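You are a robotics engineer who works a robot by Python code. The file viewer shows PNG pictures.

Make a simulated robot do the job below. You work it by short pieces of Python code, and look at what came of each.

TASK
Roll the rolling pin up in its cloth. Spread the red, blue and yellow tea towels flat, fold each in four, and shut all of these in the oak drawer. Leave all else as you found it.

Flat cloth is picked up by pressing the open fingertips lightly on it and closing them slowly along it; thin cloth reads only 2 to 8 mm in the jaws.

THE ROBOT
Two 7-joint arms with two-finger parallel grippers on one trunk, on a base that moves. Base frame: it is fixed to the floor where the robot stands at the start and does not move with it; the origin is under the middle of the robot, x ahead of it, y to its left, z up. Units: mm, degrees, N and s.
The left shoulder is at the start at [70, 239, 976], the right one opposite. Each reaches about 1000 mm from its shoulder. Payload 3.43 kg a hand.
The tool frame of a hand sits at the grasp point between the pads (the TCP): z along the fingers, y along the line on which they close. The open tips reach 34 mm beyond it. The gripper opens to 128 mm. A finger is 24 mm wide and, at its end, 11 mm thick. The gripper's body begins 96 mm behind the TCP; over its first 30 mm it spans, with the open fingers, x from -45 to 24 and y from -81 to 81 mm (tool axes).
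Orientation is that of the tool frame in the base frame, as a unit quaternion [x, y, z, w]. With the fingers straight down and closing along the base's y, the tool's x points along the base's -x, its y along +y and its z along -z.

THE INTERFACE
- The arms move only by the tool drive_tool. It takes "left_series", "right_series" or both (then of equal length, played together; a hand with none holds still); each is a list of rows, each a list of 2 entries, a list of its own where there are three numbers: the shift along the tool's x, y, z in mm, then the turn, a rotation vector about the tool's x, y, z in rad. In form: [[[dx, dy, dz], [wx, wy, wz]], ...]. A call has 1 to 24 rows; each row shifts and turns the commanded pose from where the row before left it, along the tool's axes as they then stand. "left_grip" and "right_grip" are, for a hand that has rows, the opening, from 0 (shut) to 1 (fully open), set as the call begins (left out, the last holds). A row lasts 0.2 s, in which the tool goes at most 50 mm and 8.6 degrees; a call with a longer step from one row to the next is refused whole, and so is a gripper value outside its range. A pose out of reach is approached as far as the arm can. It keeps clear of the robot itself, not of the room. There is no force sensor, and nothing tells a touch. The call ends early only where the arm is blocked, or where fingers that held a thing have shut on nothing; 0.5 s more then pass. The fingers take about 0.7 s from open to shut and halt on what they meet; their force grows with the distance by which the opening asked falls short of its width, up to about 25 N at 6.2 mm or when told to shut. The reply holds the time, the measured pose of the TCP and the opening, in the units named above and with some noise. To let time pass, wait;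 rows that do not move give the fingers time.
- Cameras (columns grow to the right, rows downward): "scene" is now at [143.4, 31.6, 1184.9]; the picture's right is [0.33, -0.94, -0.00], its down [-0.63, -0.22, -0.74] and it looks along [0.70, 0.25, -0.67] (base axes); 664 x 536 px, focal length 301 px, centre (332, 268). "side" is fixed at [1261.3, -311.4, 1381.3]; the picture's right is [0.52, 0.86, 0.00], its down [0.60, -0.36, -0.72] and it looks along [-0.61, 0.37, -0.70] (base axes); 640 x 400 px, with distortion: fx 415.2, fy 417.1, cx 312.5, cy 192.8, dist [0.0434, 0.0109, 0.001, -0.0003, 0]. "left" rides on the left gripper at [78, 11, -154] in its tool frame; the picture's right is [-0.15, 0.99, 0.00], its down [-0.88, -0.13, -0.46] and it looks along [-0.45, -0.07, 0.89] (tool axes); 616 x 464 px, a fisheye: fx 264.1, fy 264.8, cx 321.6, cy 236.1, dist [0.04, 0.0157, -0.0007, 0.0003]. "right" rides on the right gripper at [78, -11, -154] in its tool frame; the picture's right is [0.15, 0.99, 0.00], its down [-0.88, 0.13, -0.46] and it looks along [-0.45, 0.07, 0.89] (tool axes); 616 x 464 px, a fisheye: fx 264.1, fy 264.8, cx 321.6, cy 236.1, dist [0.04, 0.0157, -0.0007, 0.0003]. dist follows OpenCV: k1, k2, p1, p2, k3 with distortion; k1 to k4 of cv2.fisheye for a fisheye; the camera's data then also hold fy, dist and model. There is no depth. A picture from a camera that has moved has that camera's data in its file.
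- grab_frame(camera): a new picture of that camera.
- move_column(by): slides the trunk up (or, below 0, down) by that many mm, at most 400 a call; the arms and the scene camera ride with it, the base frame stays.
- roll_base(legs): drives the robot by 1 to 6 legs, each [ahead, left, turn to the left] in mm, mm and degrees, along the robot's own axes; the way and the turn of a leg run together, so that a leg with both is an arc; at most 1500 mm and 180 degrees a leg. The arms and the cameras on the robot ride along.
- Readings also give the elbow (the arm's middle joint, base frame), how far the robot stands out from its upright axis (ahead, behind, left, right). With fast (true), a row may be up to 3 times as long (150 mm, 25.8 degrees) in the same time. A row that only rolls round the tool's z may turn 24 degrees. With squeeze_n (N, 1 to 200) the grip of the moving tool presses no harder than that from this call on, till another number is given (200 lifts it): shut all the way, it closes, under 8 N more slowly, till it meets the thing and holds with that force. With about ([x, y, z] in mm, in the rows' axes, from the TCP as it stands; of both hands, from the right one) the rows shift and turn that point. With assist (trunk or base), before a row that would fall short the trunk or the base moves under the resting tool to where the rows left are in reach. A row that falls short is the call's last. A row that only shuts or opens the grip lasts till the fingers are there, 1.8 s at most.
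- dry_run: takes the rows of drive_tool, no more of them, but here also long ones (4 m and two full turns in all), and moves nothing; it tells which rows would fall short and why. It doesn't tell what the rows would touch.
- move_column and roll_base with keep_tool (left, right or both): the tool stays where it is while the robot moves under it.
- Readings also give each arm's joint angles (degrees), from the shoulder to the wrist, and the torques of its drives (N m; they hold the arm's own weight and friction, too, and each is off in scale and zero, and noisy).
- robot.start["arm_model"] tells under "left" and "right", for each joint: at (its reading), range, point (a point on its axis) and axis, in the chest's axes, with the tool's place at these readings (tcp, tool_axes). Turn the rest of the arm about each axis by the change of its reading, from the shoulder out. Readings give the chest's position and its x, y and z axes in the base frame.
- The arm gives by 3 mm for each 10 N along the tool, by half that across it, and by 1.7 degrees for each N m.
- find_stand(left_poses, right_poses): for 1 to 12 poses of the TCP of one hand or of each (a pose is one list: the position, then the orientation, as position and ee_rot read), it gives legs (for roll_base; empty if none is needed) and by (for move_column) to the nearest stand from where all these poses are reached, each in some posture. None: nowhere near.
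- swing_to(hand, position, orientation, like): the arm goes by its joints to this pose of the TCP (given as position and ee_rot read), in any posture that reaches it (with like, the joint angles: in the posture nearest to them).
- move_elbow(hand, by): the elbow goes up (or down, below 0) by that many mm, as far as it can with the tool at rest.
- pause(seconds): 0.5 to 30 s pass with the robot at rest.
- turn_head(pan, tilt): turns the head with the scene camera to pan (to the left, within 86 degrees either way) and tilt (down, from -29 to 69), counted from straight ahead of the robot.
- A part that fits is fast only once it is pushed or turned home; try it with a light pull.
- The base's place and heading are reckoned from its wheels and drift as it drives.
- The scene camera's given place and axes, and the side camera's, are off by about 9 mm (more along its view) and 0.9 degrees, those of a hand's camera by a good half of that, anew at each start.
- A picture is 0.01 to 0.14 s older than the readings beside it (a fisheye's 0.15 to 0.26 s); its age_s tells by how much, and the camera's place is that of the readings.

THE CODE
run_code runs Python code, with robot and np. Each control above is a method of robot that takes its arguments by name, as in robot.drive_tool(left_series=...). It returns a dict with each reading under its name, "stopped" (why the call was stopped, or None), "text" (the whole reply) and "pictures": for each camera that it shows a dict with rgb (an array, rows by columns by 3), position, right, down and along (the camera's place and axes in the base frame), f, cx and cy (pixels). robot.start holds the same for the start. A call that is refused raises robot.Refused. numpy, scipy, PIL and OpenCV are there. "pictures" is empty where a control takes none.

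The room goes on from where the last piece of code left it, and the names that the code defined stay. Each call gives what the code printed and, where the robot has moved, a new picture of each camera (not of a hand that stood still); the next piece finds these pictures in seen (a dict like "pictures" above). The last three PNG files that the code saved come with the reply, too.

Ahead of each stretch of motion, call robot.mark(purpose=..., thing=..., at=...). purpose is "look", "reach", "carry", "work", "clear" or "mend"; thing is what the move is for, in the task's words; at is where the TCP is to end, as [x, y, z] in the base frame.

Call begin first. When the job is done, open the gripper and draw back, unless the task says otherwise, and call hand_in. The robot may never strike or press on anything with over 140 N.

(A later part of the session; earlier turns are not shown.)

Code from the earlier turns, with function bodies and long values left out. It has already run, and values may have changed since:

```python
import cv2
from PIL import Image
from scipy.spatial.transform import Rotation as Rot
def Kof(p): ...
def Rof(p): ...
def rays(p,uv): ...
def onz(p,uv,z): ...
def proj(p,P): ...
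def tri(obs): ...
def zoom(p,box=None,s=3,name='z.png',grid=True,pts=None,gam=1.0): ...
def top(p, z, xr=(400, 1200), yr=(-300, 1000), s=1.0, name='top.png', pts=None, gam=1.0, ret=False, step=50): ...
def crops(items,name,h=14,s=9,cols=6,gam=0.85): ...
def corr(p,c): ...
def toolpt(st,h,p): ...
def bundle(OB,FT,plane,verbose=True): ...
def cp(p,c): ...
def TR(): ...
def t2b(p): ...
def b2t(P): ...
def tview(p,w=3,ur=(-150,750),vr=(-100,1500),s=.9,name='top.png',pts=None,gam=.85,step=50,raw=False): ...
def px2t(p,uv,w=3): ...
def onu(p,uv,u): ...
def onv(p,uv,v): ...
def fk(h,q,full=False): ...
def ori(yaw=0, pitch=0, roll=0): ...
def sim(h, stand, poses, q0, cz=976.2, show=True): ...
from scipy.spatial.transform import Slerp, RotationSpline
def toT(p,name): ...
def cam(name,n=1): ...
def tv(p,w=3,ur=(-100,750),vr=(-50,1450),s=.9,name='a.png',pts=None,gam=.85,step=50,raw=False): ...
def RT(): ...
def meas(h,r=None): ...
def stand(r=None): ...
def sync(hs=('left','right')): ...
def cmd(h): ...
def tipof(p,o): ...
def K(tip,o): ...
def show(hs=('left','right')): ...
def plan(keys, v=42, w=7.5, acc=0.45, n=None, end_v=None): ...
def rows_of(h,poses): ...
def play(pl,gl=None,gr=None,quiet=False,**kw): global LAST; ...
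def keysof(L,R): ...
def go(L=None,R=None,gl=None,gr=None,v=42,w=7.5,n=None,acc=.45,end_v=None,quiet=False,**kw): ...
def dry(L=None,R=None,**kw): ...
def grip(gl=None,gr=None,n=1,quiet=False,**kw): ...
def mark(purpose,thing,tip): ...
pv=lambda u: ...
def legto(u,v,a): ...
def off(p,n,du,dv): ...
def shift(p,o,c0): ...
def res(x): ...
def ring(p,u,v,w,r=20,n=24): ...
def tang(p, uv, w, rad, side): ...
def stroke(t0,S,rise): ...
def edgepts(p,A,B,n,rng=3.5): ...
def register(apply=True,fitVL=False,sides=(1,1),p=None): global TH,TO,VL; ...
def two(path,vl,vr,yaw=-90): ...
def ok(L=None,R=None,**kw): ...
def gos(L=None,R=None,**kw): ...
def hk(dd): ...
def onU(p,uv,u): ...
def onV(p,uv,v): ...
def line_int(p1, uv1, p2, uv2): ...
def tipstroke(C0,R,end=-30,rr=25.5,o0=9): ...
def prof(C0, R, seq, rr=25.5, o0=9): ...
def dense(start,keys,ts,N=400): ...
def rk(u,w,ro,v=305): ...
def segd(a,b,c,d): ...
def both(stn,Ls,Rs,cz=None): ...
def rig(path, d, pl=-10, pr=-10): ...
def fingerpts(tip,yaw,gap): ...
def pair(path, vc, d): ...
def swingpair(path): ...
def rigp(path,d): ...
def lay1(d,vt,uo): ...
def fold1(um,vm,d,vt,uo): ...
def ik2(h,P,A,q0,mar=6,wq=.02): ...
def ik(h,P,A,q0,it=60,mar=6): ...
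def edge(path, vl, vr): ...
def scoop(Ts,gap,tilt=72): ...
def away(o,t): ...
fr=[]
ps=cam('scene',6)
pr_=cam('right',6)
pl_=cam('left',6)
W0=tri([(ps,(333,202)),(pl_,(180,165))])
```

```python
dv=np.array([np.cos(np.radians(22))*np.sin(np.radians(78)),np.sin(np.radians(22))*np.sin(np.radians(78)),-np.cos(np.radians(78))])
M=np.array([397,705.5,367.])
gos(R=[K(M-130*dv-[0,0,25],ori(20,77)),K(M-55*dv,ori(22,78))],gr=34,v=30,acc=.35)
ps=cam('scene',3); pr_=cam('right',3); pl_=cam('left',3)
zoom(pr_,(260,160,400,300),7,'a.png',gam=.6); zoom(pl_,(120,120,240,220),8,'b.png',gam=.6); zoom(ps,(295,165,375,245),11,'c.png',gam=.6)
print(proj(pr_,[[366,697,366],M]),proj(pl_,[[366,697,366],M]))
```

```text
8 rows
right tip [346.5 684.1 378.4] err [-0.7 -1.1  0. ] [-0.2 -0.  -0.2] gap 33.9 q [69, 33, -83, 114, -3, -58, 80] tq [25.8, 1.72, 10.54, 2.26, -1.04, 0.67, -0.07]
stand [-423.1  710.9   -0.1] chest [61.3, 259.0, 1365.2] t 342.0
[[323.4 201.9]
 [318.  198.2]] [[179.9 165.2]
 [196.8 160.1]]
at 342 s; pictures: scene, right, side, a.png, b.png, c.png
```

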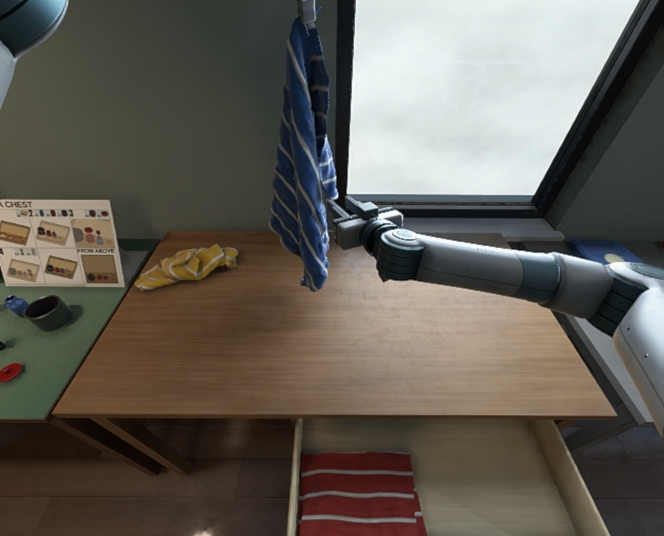

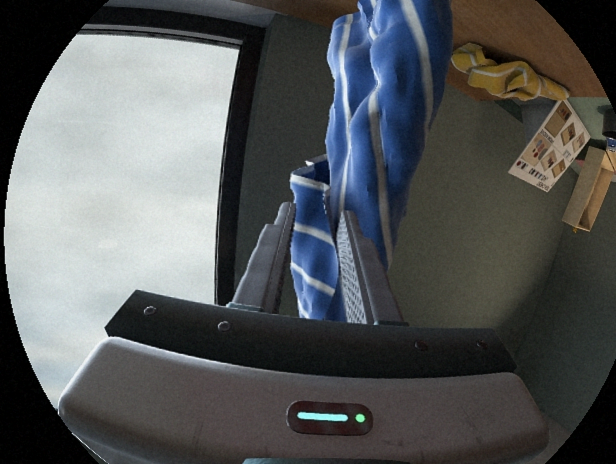

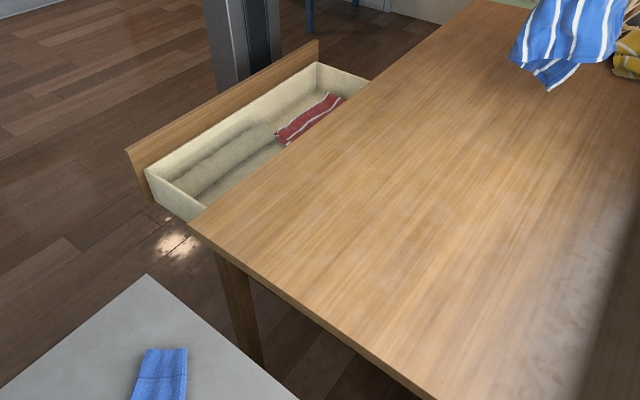

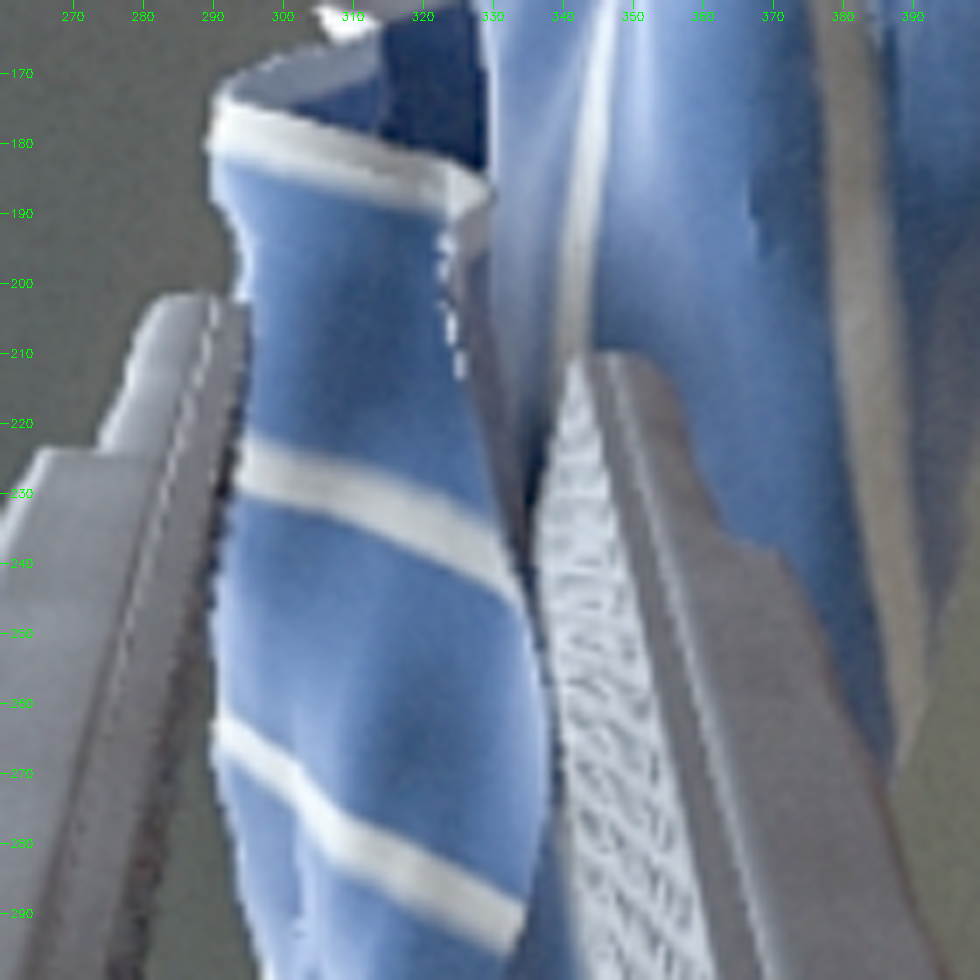

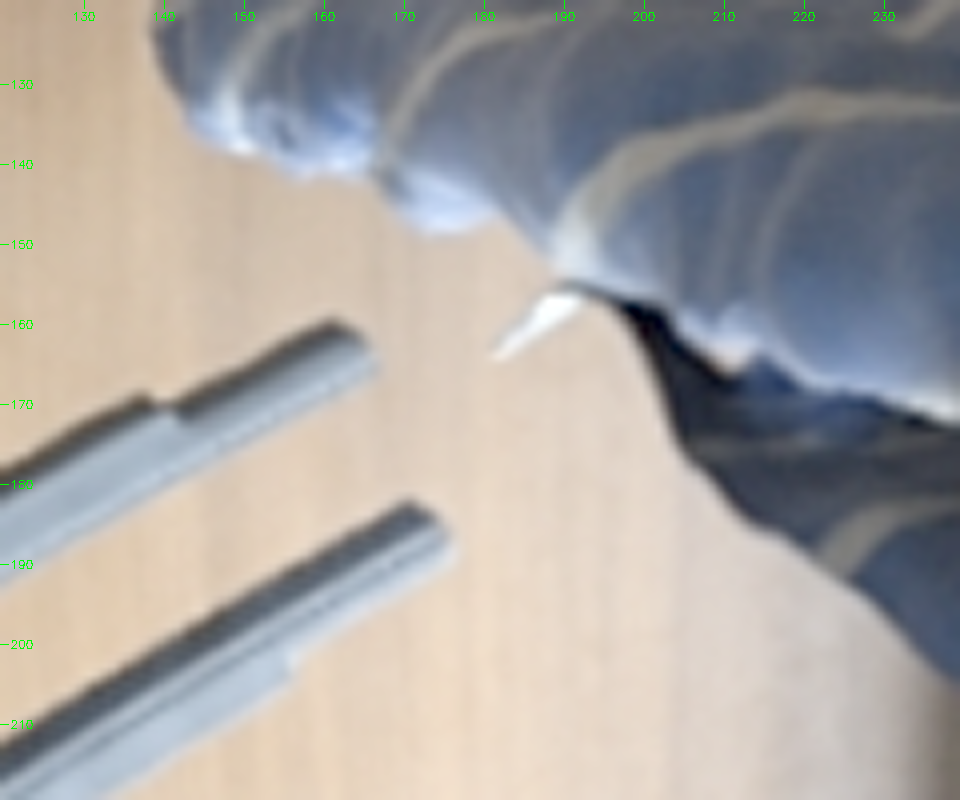

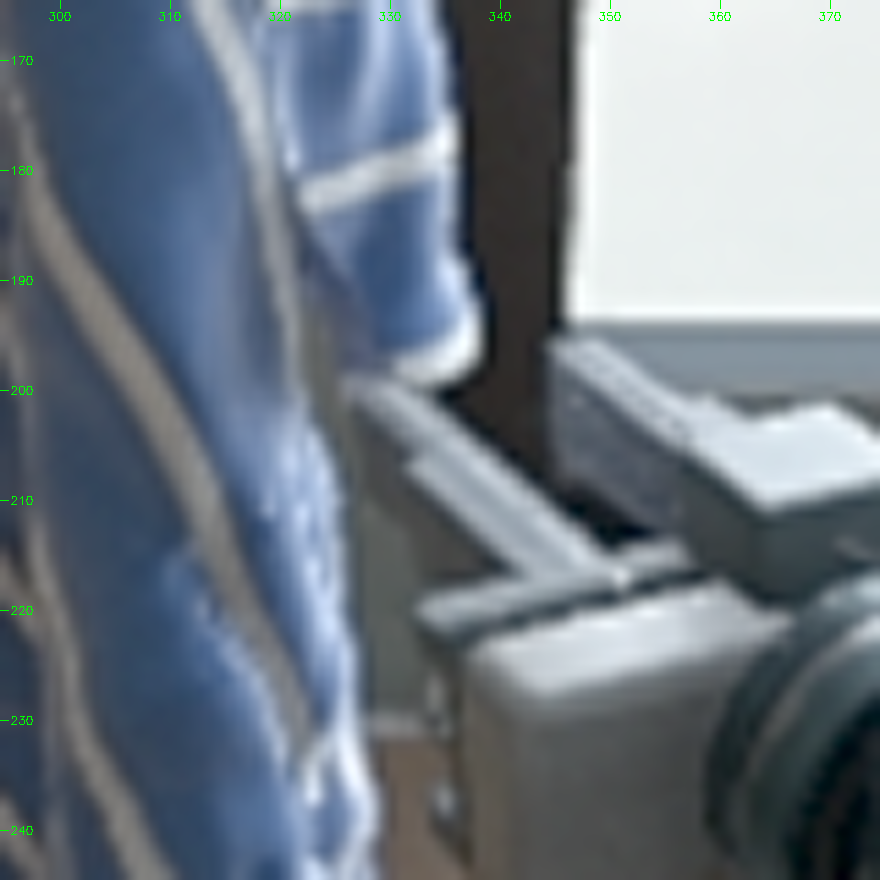

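```python
go(R=[K(M+[0,0.5,0],ori(22,78))],v=16)
ps=cam('scene',2); pr_=cam('right',3); pl_=cam('left',3)
zoom(pr_,(260,150,400,290),7,'a.png',gam=.6); zoom(pl_,(140,120,260,220),8,'b.png',gam=.6)
```

```text
5 rows
right tip [395.8 704.7 366.6] err [-1.2 -1.1 -0.3] [-0.2 -0.  -0.2] gap 33.9 q [69, 28, -83, 103, -3, -52, 80] tq [27.62, 1.21, 10.93, 2.48, -1.11, 0.66, -0.04]
stand [-423.1  710.9   -0.1] chest [61.4, 259.2, 1365.9] t 343.4
at 344 s; pictures: scene, right, side, a.png, b.png
```

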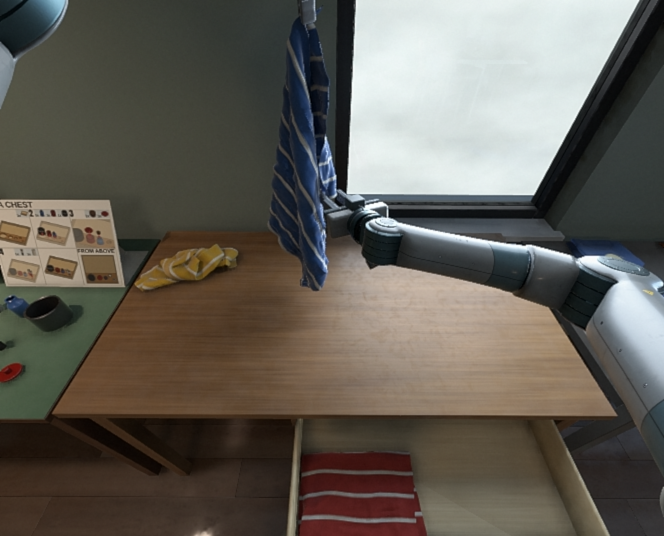

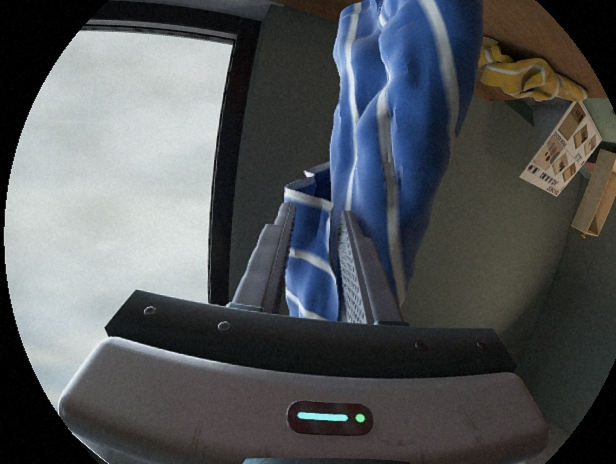

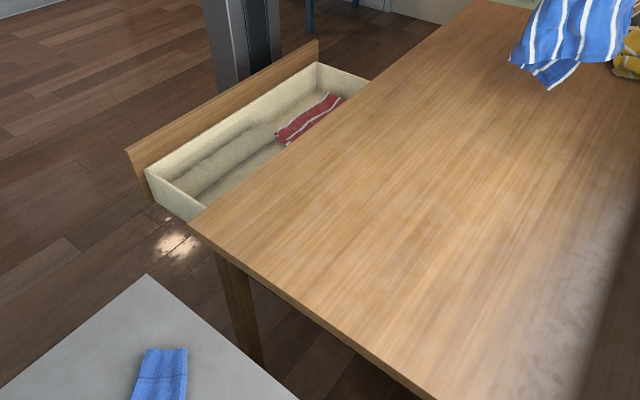

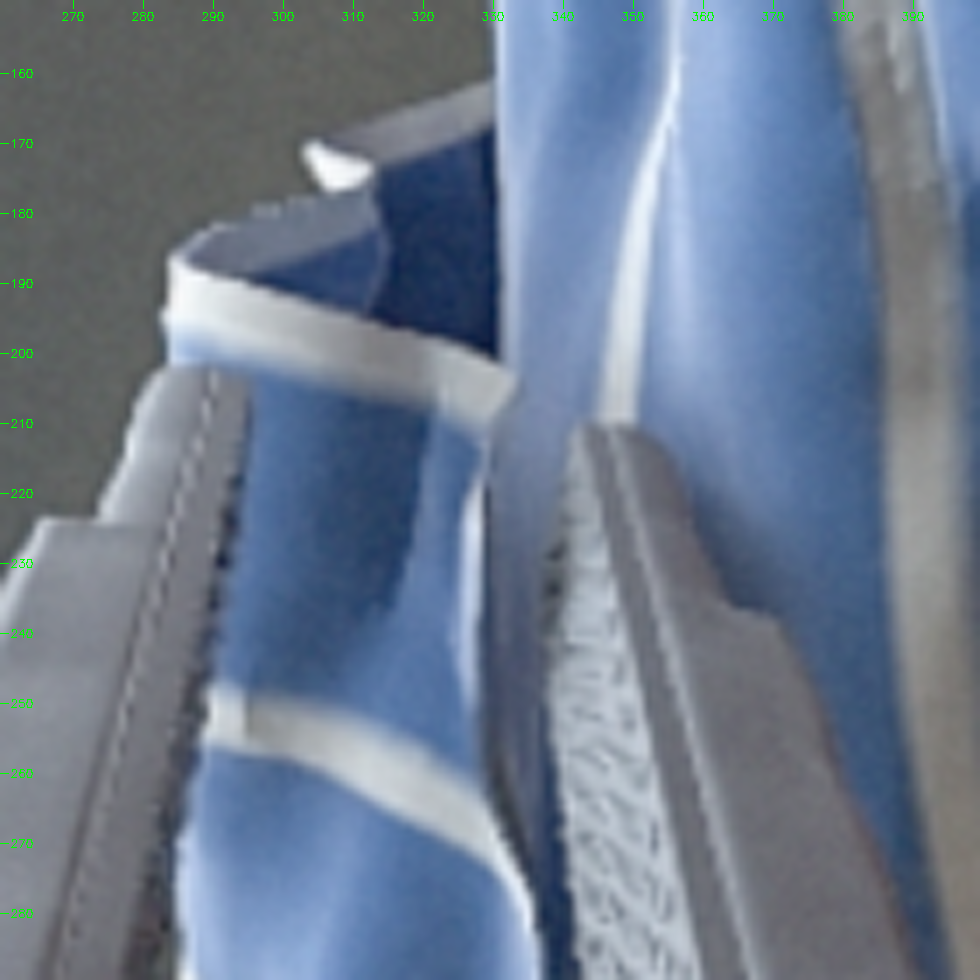

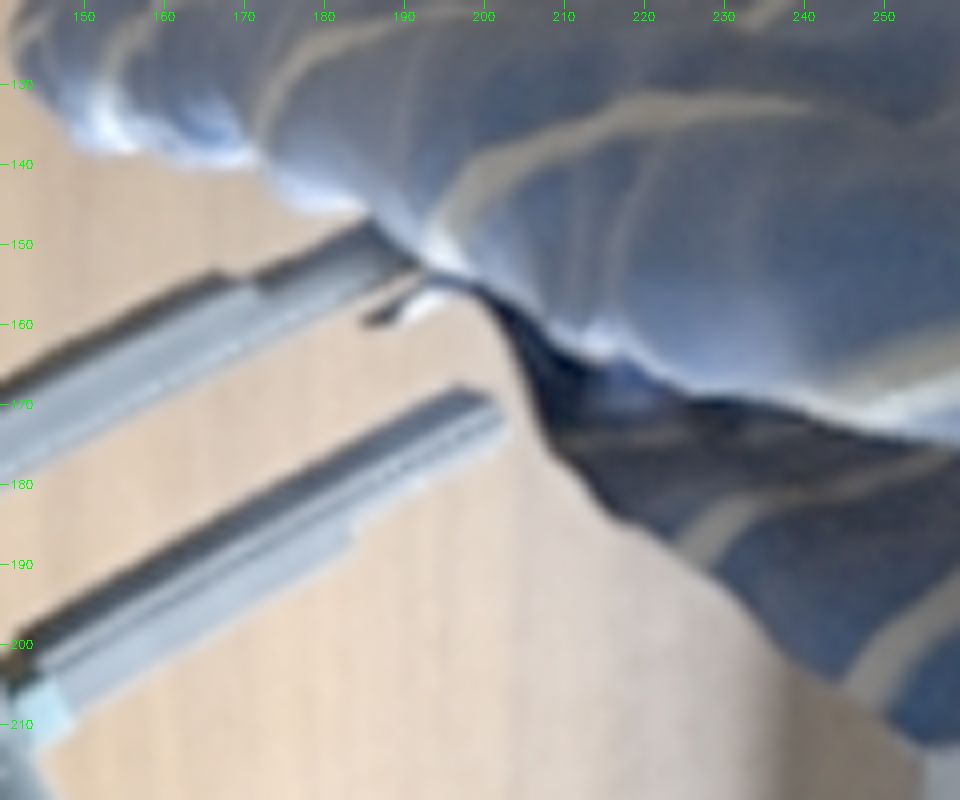

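```python
go(R=[K(M+4*dv+[0,-1.5,0],ori(22,78))],gr=13,n=3,quiet=True)
pr_=cam('right',3); pl_=cam('left',3)
zoom(pr_,(260,150,400,290),7,'a.png',gam=.6); zoom(pl_,(140,120,260,220),8,'b.png',gam=.6)
```

```text
at 346 s; pictures: scene, right, side, a.png, b.png
```

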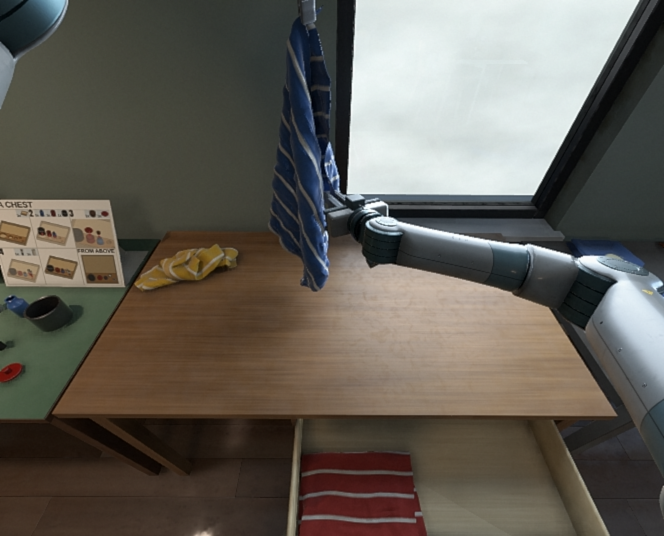

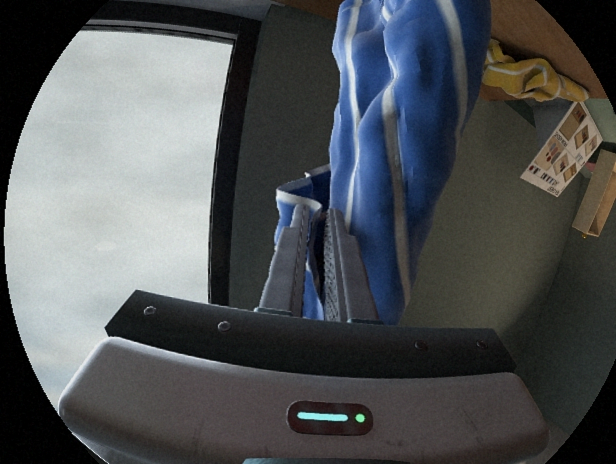

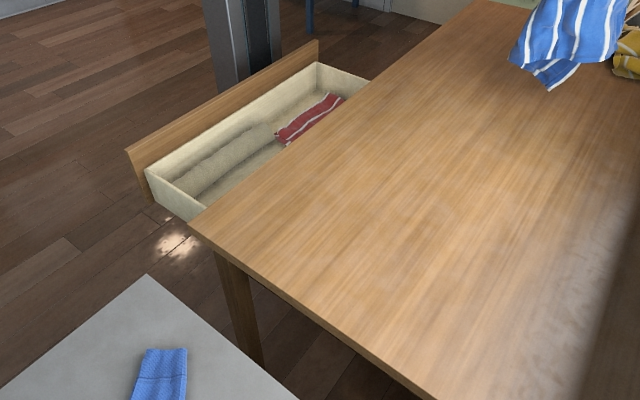

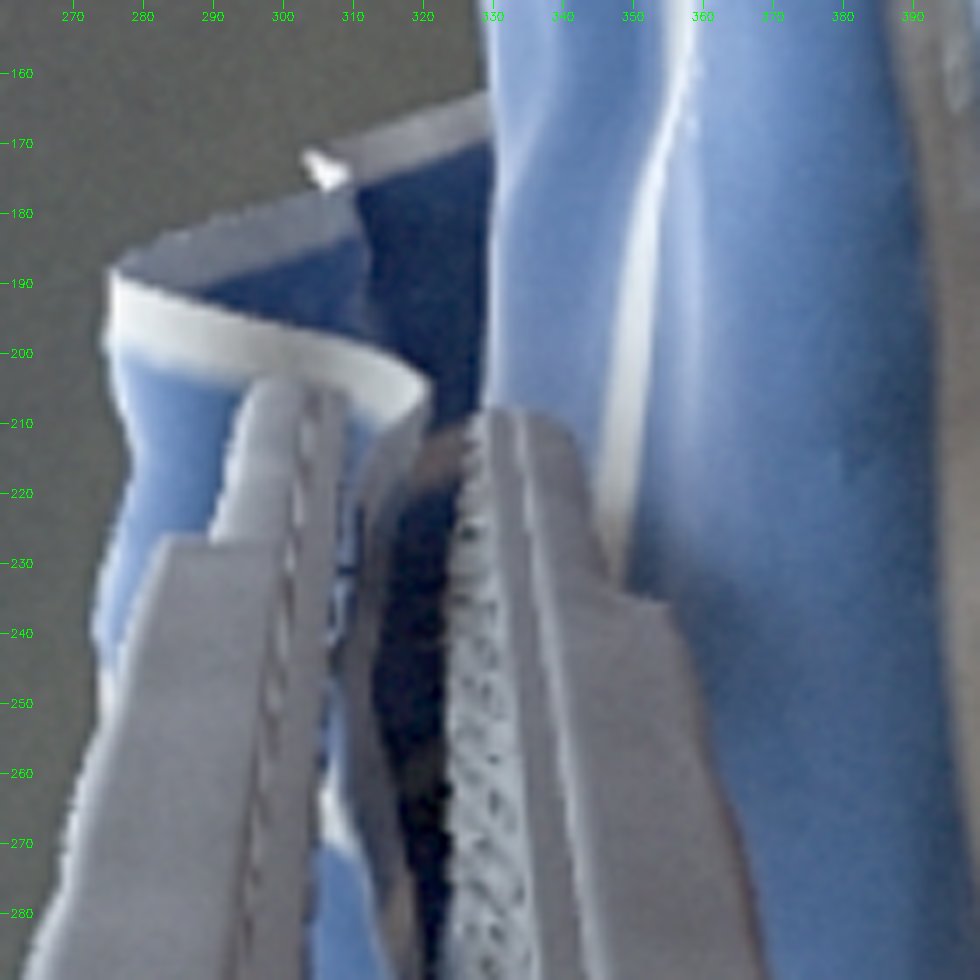

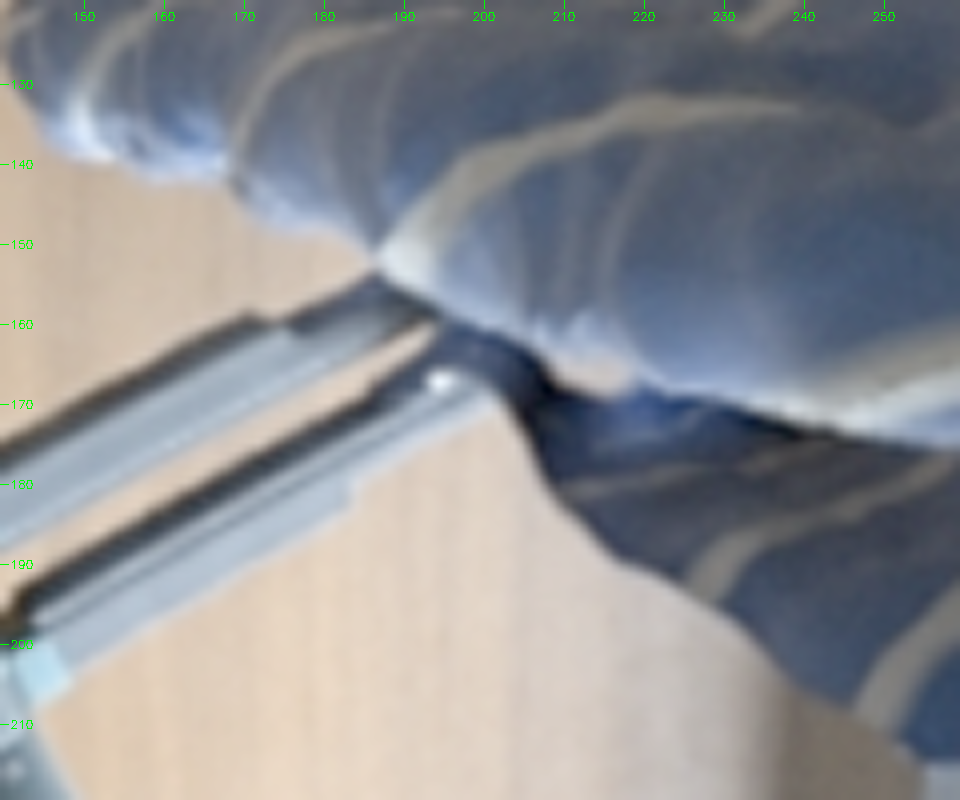

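```python
grip(gr=0,squeeze_n=24)
pr_=cam('right',3); zoom(pr_,(260,150,400,290),7,'a.png',gam=.6)
def blend(o0,o1,s): return Slerp([0,1],Rot.concatenate([o0,o1]))([s])[0]
oL0=cmd('left')[1]; oR0=cmd('right')[1]; pL0=tipof(*cmd('left')); pR0=tipof(*cmd('right'))
print(pL0,pR0,np.linalg.norm(pL0-pR0))
```

```text
1 rows
right tip [399.1 704.4 365.3] err [-1.6 -0.9 -0.8] [-0.   0.1 -0.2] gap 2.0 q [69, 28, -83, 102, -3, -52, 80] tq [27.16, 0.93, 11.2, 2.49, -1.05, 0.57, 0.0]
stand [-423.1  710.9   -0.1] chest [61.4, 259.1, 1365.9] t 348.1
[410. 745. 712.] [400.6 705.5 366.2] 348.2101813164301
at 348 s; pictures: scene, right, side, a.png
```

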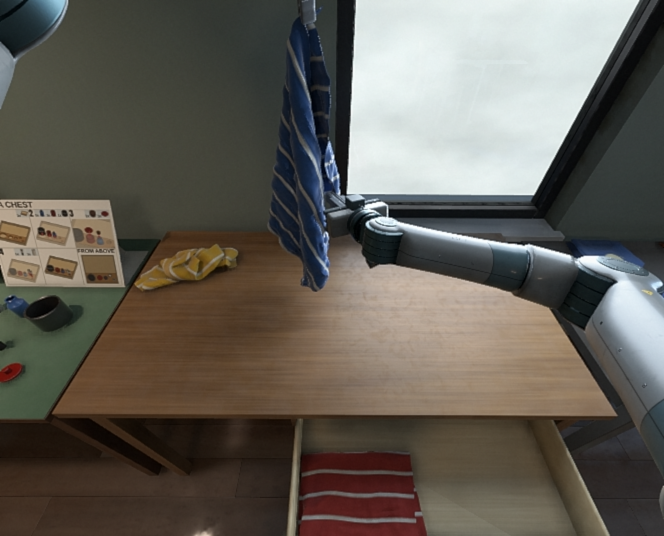

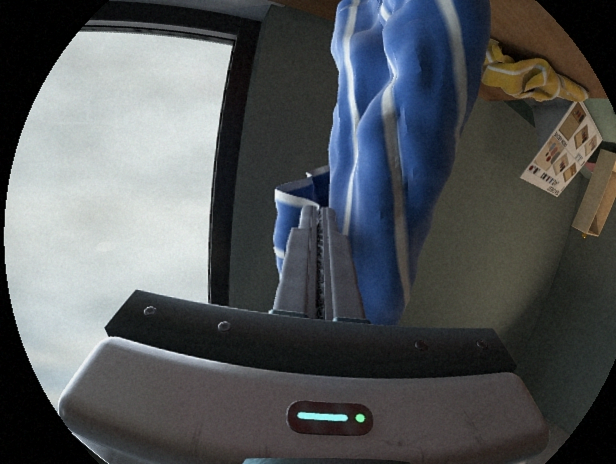

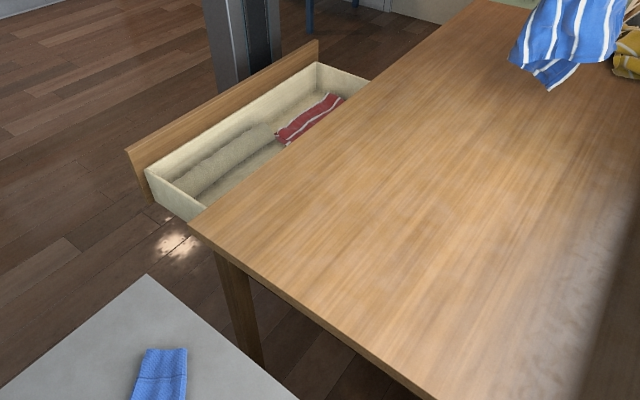

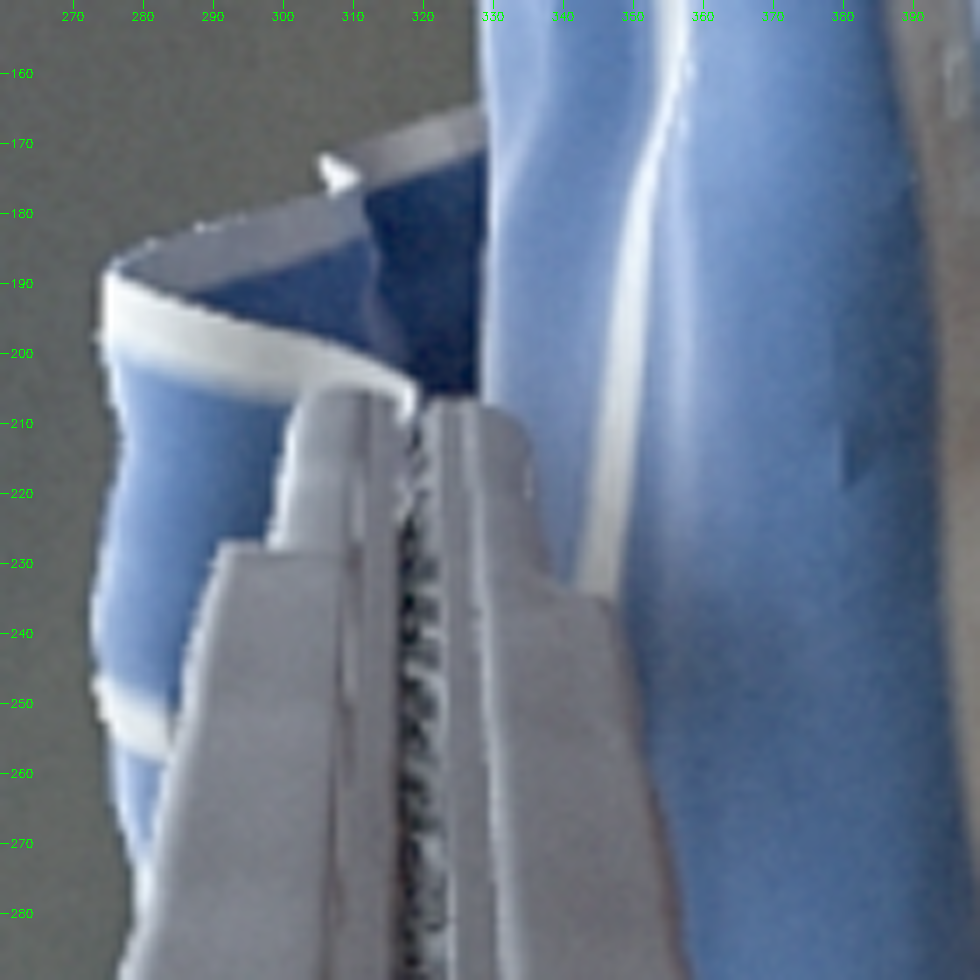

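```python
mark('work','blue tea towel (spread flat)',(25,881,3))
oR1=ori(90,0,-40)
Lk=[K((405,790,700),away(ori(-110),38)),K((400,850,668),away(ori(-160),38)),K((400,880,645),away(ori(-205),38))]
Rk=[K((385,622,430),blend(oR0,oR1,.3)),K((390,557,562),blend(oR0,oR1,.68)),K((400,543,645),oR1)]
both(stand(),Lk,Rk)
gos(L=Lk,R=Rk,v=36,w=7.5,acc=.35)
ps=cam('scene',2); zoom(ps,(190,20,470,320),3.5,'a.png',gam=.6)
```

```text
L [119.  12. -87.  58.  82. -86. -64.] 0 R [ 92.  39. -97. 106.  31. -46.  50.] 0 dist 334
L [ 118.   21.  -90.   68.   82.  -84. -113.] 0 R [109.  37. -92.  93.  72. -62.  -8.] 0 dist 320
L [ 117.   26.  -92.   73.   83.  -81. -157.] 0 R [118.  26. -94.  75.  82. -79. -40.] 0 dist 337
20 rows
left tip [399.  879.4 644.7] err [-0.8 -0.5 -0.3] [-0.3  0.3  0. ] gap 2.8 q [118, 26, -92, 74, 83, -81, -156] tq [28.6, -2.89, 9.08, -2.1, -0.56, 0.55, 0.06]
right tip [399.2 541.8 644.3] err [-0.7 -1.3 -0.6] [0.2 0.1 0.1] gap 2.0 q [128, 25, -110, 77, 93, -68, -38] tq [27.75, -1.56, 8.89, -4.5, -0.83, 0.79, -0.03]
stand [-423.1  710.9   -0.1] chest [61.0, 259.7, 1366.2] t 353.8
at 354 s; pictures: scene, right, left, side, a.png
```

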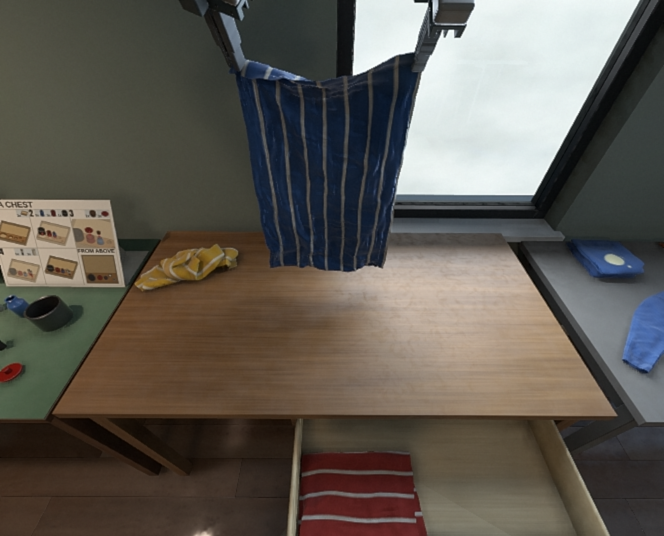

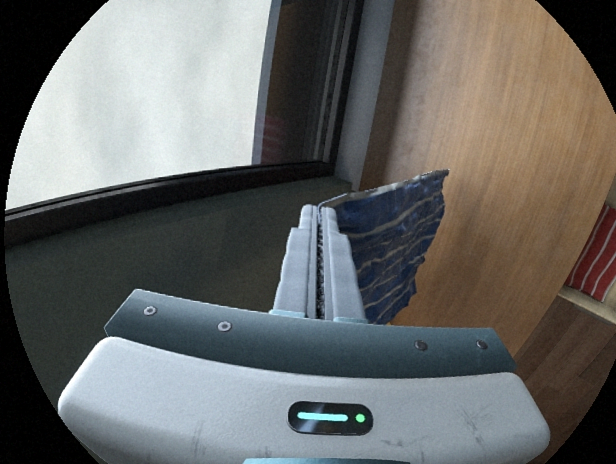

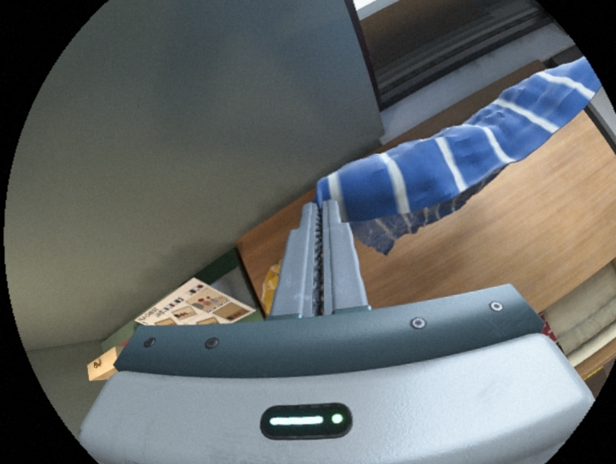

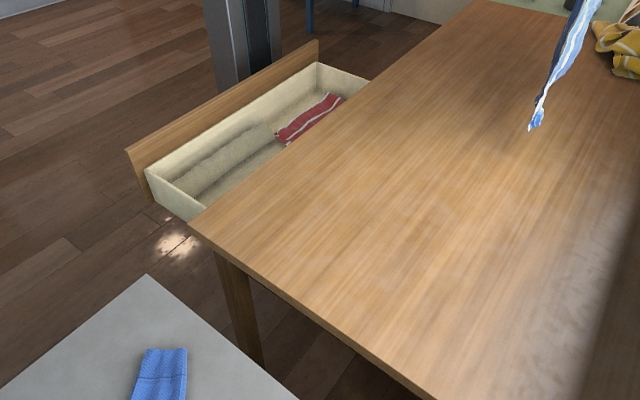

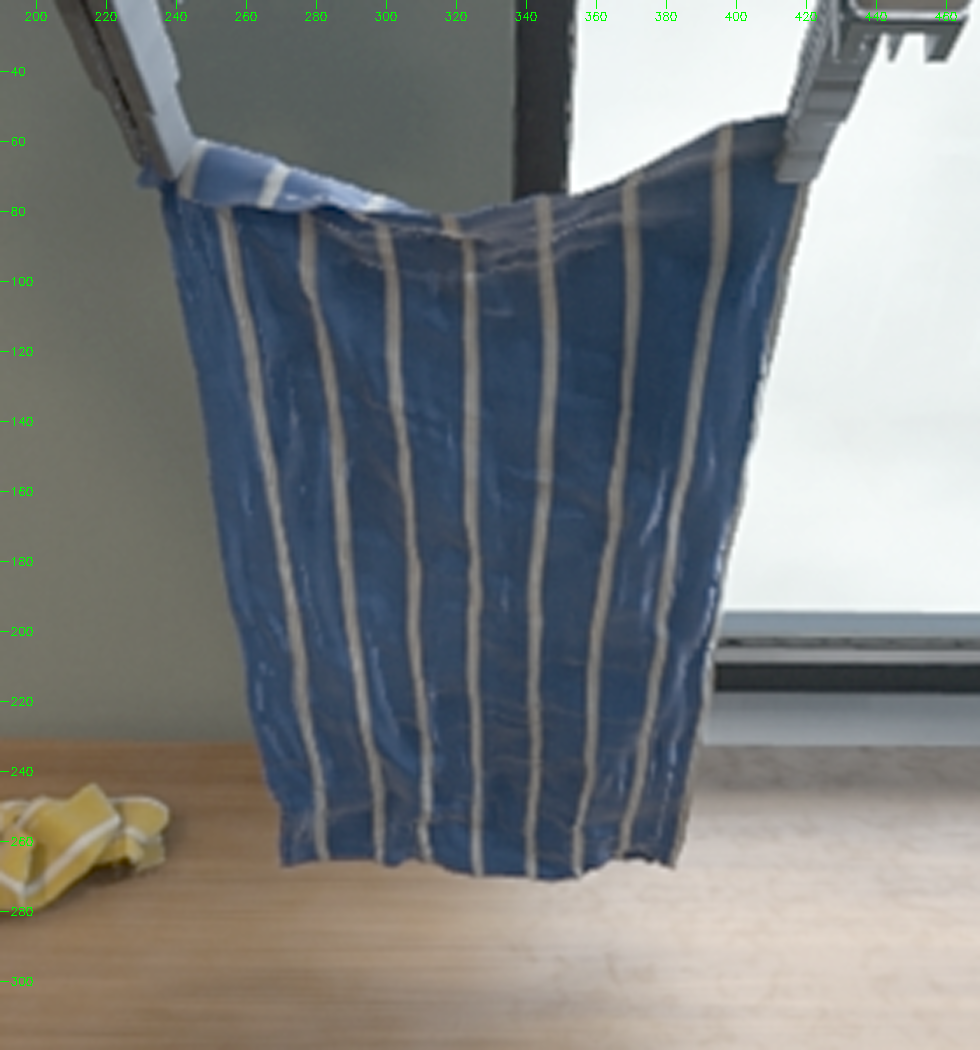

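```python
ps=cam('scene',2); pd=cam('side',2); pr_=cam('right',2)
zoom(pd,(505,80,565,145),10,'b.png'); zoom(ps,(360,240,400,280),14,'c.png',gam=.6)
print(tri([(ps,(383,268)),(pd,(529,131)),(pr_,(449,171))]))
def hem(path,vl,vr):
    # rows (u,w,tiltL,yawL,tiltR)
    return dict(L=[K((u,vl,w),away(ori(yl),tl)) for u,w,tl,yl,tr in path],R=[K((u,vr,w),ori(90,0,-tr)) for u,w,tl,yl,tr in path])
Q=hem([(520,635,56,-203,56),(645,590,72,-200,72)],882,540)
Q2=hem([(630,560,70,-200,70),(565,525,63,-201,64),(465,440,52,-203,56),(325,300,35,-207,48),(170,145,15,-214,44),(70,55,2,-218,44),(30,26,0,-220,44)],882,540)
both(stand(),Q['L']+Q2['L'],Q['R']+Q2['R']); print(ok(L=Q['L']+Q2['L'],R=Q['R']+Q2['R']))
```

```text
(array([422.4, 536. ,  84.4]), array([3. , 2. , 3.6]))
L [ 110.   22.  -95.   63.   66.  -60. -154.] 0 R [ 119.   19. -113.   63.   79.  -51.  -37.] 0 dist 342
L [ 100.   10.  -97.   34.   55.  -33. -152.] 0 R [ 104.    8. -116.   33.   68.  -28.  -37.] 0 dist 342
L [  99.   13.  -98.   43.   50.  -36. -145.] 0 R [ 105.   11. -118.   42.   61.  -30.  -27.] 0 dist 342
L [ 101.   22.  -99.   64.   49.  -48. -138.] 0 R [ 109.   19. -118.   65.   55.  -39.  -16.] 0 dist 342
L [ 101.   30. -102.   85.   51.  -59. -132.] 0 R [ 110.   27. -120.   88.   49.  -49.   -4.] 0 dist 342
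L [  96.   35. -107.  104.   57.  -66. -127.] 0 R [ 102.   33. -122.  111.   36.  -62.   12.] 0 dist 342
L [  87.   36. -113.  112.   62.  -66. -129.] 0 R [  84.   35. -126.  126.   15.  -77.   27.] 0 dist 342
L [  79.   35. -117.  113.   65.  -63. -132.] 0 R [  69.   32. -132.  128.   -1.  -88.   34.] 0 dist 343
L [  76.   35. -119.  115.   61.  -63. -130.] 0 R [  63.   31. -134.  127.   -6.  -92.   37.] 0 dist 343
True
at 355 s; pictures: scene, side, b.png, c.png
```

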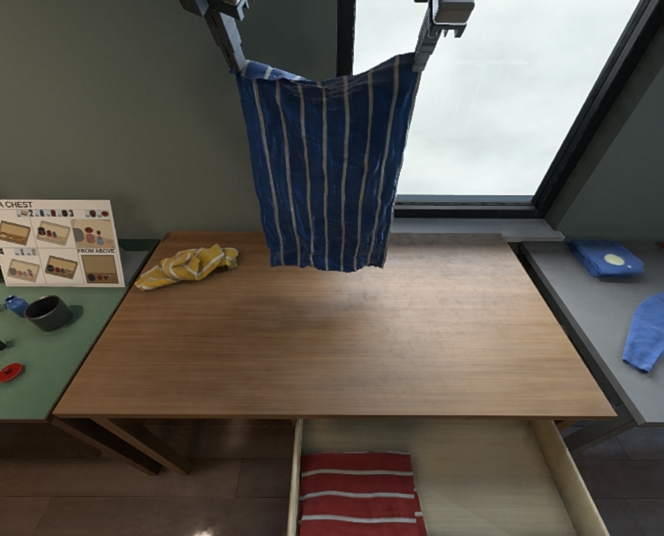

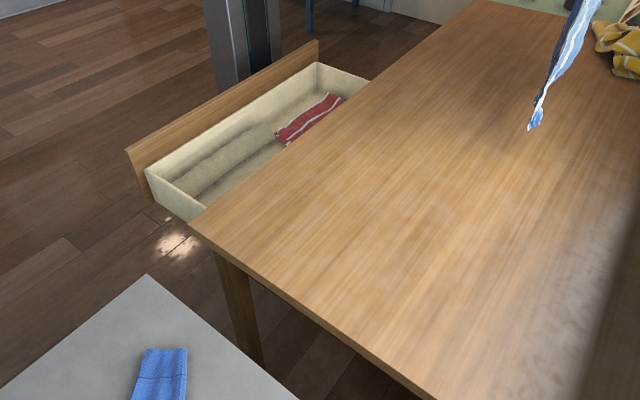

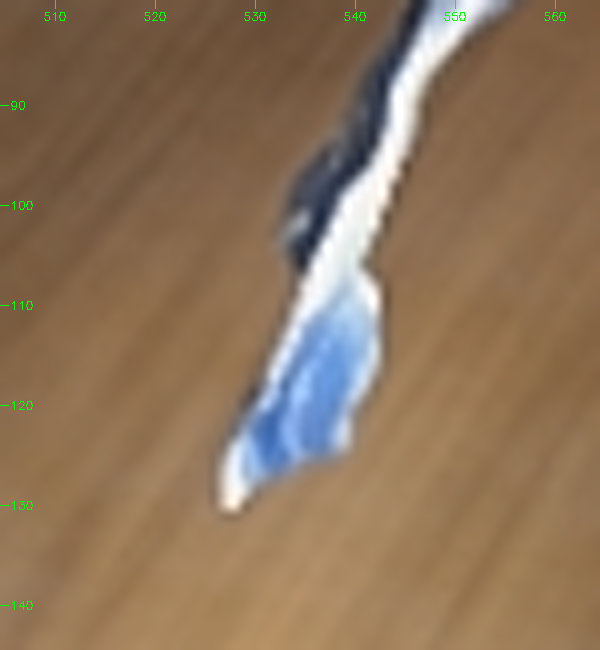

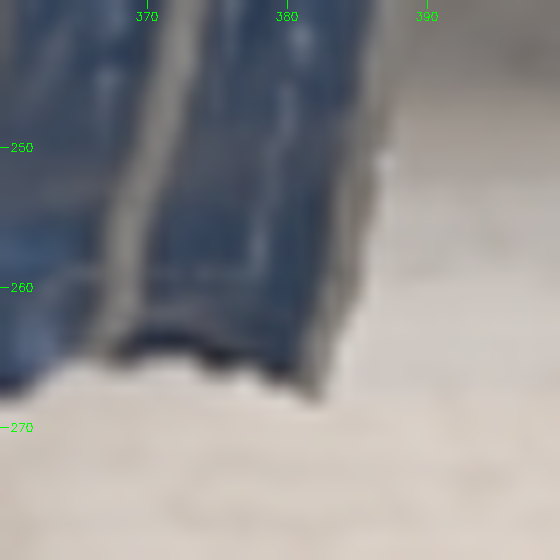

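```python
gos(**Q,v=30,acc=.25,quiet=True)
LAST=robot.pause(seconds=1.5)
Q2=hem([(632,562,70,-200,70),(560,532,63,-201,64),(460,442,52,-203,56),(320,302,35,-207,48),(168,150,15,-214,44),(70,56,2,-218,44),(32,28,0,-220,44)],882,540)
gos(**Q2,v=40,acc=.4)
ps=cam('scene',2); tv(ps,3,(-60,720),(420,1020),1.3,'a.png')
```

```text
23 rows
left tip [ 30.8 881.9  28.4] err [-1.1 -0.2  0.4] [ 0.   0.3 -0.1] gap 2.8 q [74, 36, -116, 116, 61, -65, -131] tq [23.08, 0.34, 7.98, 4.4, 0.14, 0.05, 0.11]
right tip [ 30.2 538.4  28.8] err [-1.9 -1.6  0.7] [ 0.  -0.2  0. ] gap 2.0 q [55, 36, -124, 128, -10, -92, 27] tq [17.24, 4.95, 5.8, 5.42, -0.76, 0.05, -0.07]
stand [-423.2  710.9   -0.1] chest [59.4, 259.1, 1366.4] t 366.1
at 366 s; pictures: scene, right, left, side, a.png
```

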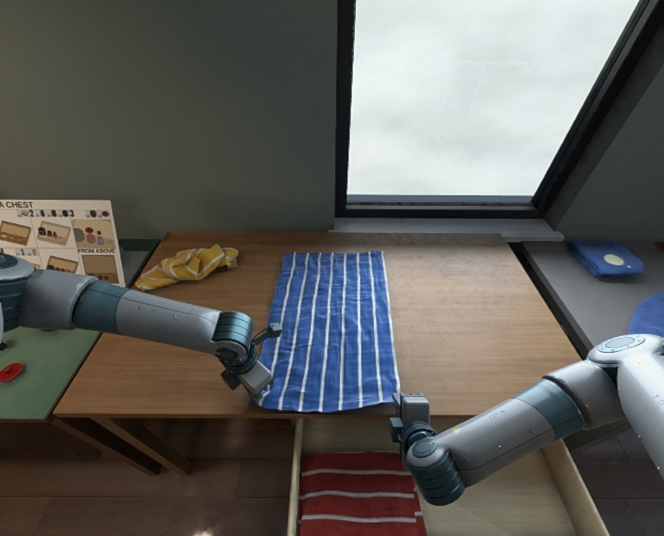

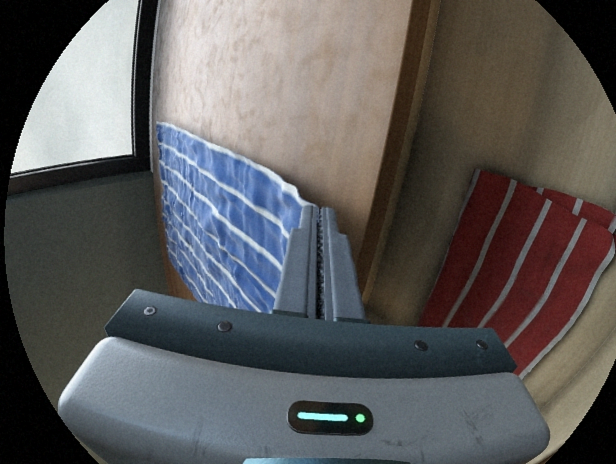

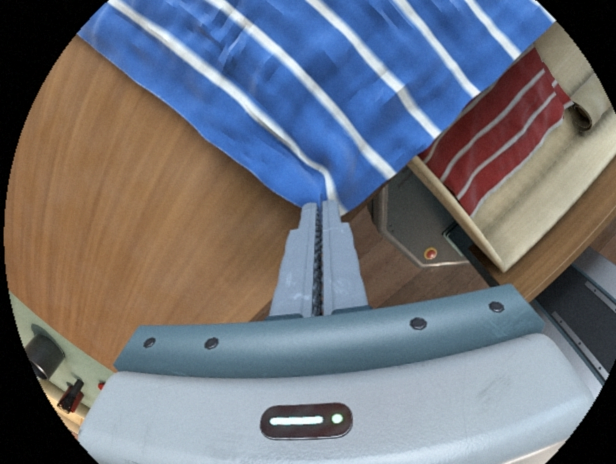

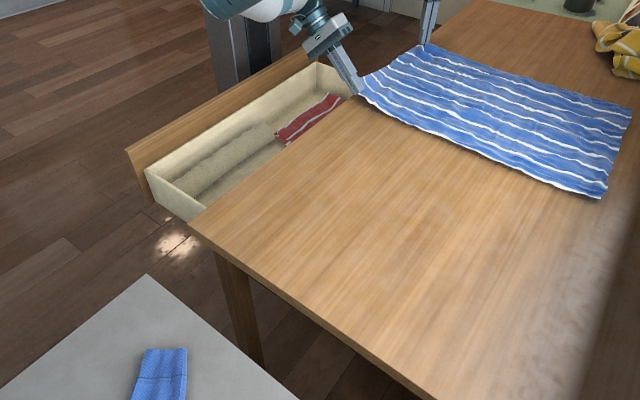

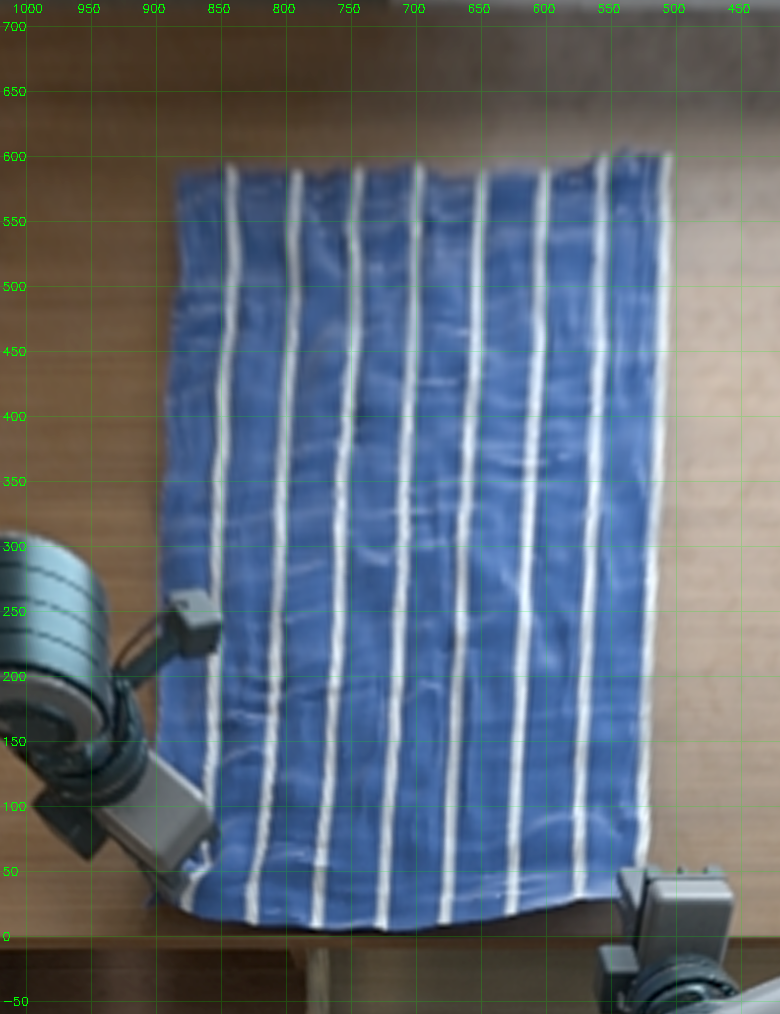

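```python
gos(L=[K((34,883,2.2),ori(-220))],R=[K((29,539,16),ori(90,0,-44))],v=18,quiet=True)
mark('clear','blue tea towel',(60,900,70))
go(L=[K((26,895,2.2),ori(-220))],R=[K((28,539,17),ori(90,0,-44))],gl=39,gr=14,n=3,squeeze_n=200,quiet=True)
gos(L=[K((26,897,30),ori(-220)),K((70,895,90),ori(-195))],R=[K((6,539,38),ori(90,0,-44)),K((40,539,100),ori(90,0,-28))])
ps=cam('scene',3); pd=cam('side',3); pl_=cam('left',2); pr_=cam('right',2)
tv(ps,3,(-30,680),(460,960),1.5,'a.png')
a=tv(pl_,2,(-30,170),(740,980),2.8,None); b=tv(pr_,2,(-30,170),(480,720),2.8,None)
Image.fromarray(np.hstack([a,b])).save('b.png'); tv(pd,3,(-30,680),(460,960),1.5,'c.png')
```

```text
6 rows
left tip [ 69.  894.5  90.7] err [-0.9 -0.5  0.7] [-0.1  0.1  0.2] gap 38.9 q [78, 40, -110, 116, 69, -70, -113] tq [22.52, -0.02, 8.9, 3.78, -0.01, -0.02, 0.1]
right tip [ 38.5 537.8 100.7] err [-1.5 -1.2  0.7] [-0.1  0.   0.1] gap 14.0 q [69, 40, -114, 137, 23, -86, 18] tq [18.64, 3.32, 6.77, 3.53, -0.77, 0.27, 0.01]
stand [-423.2  710.9   -0.1] chest [59.7, 259.3, 1366.9] t 370.4
at 370 s; pictures: scene, right, left, side, a.png, b.png, c.png
```

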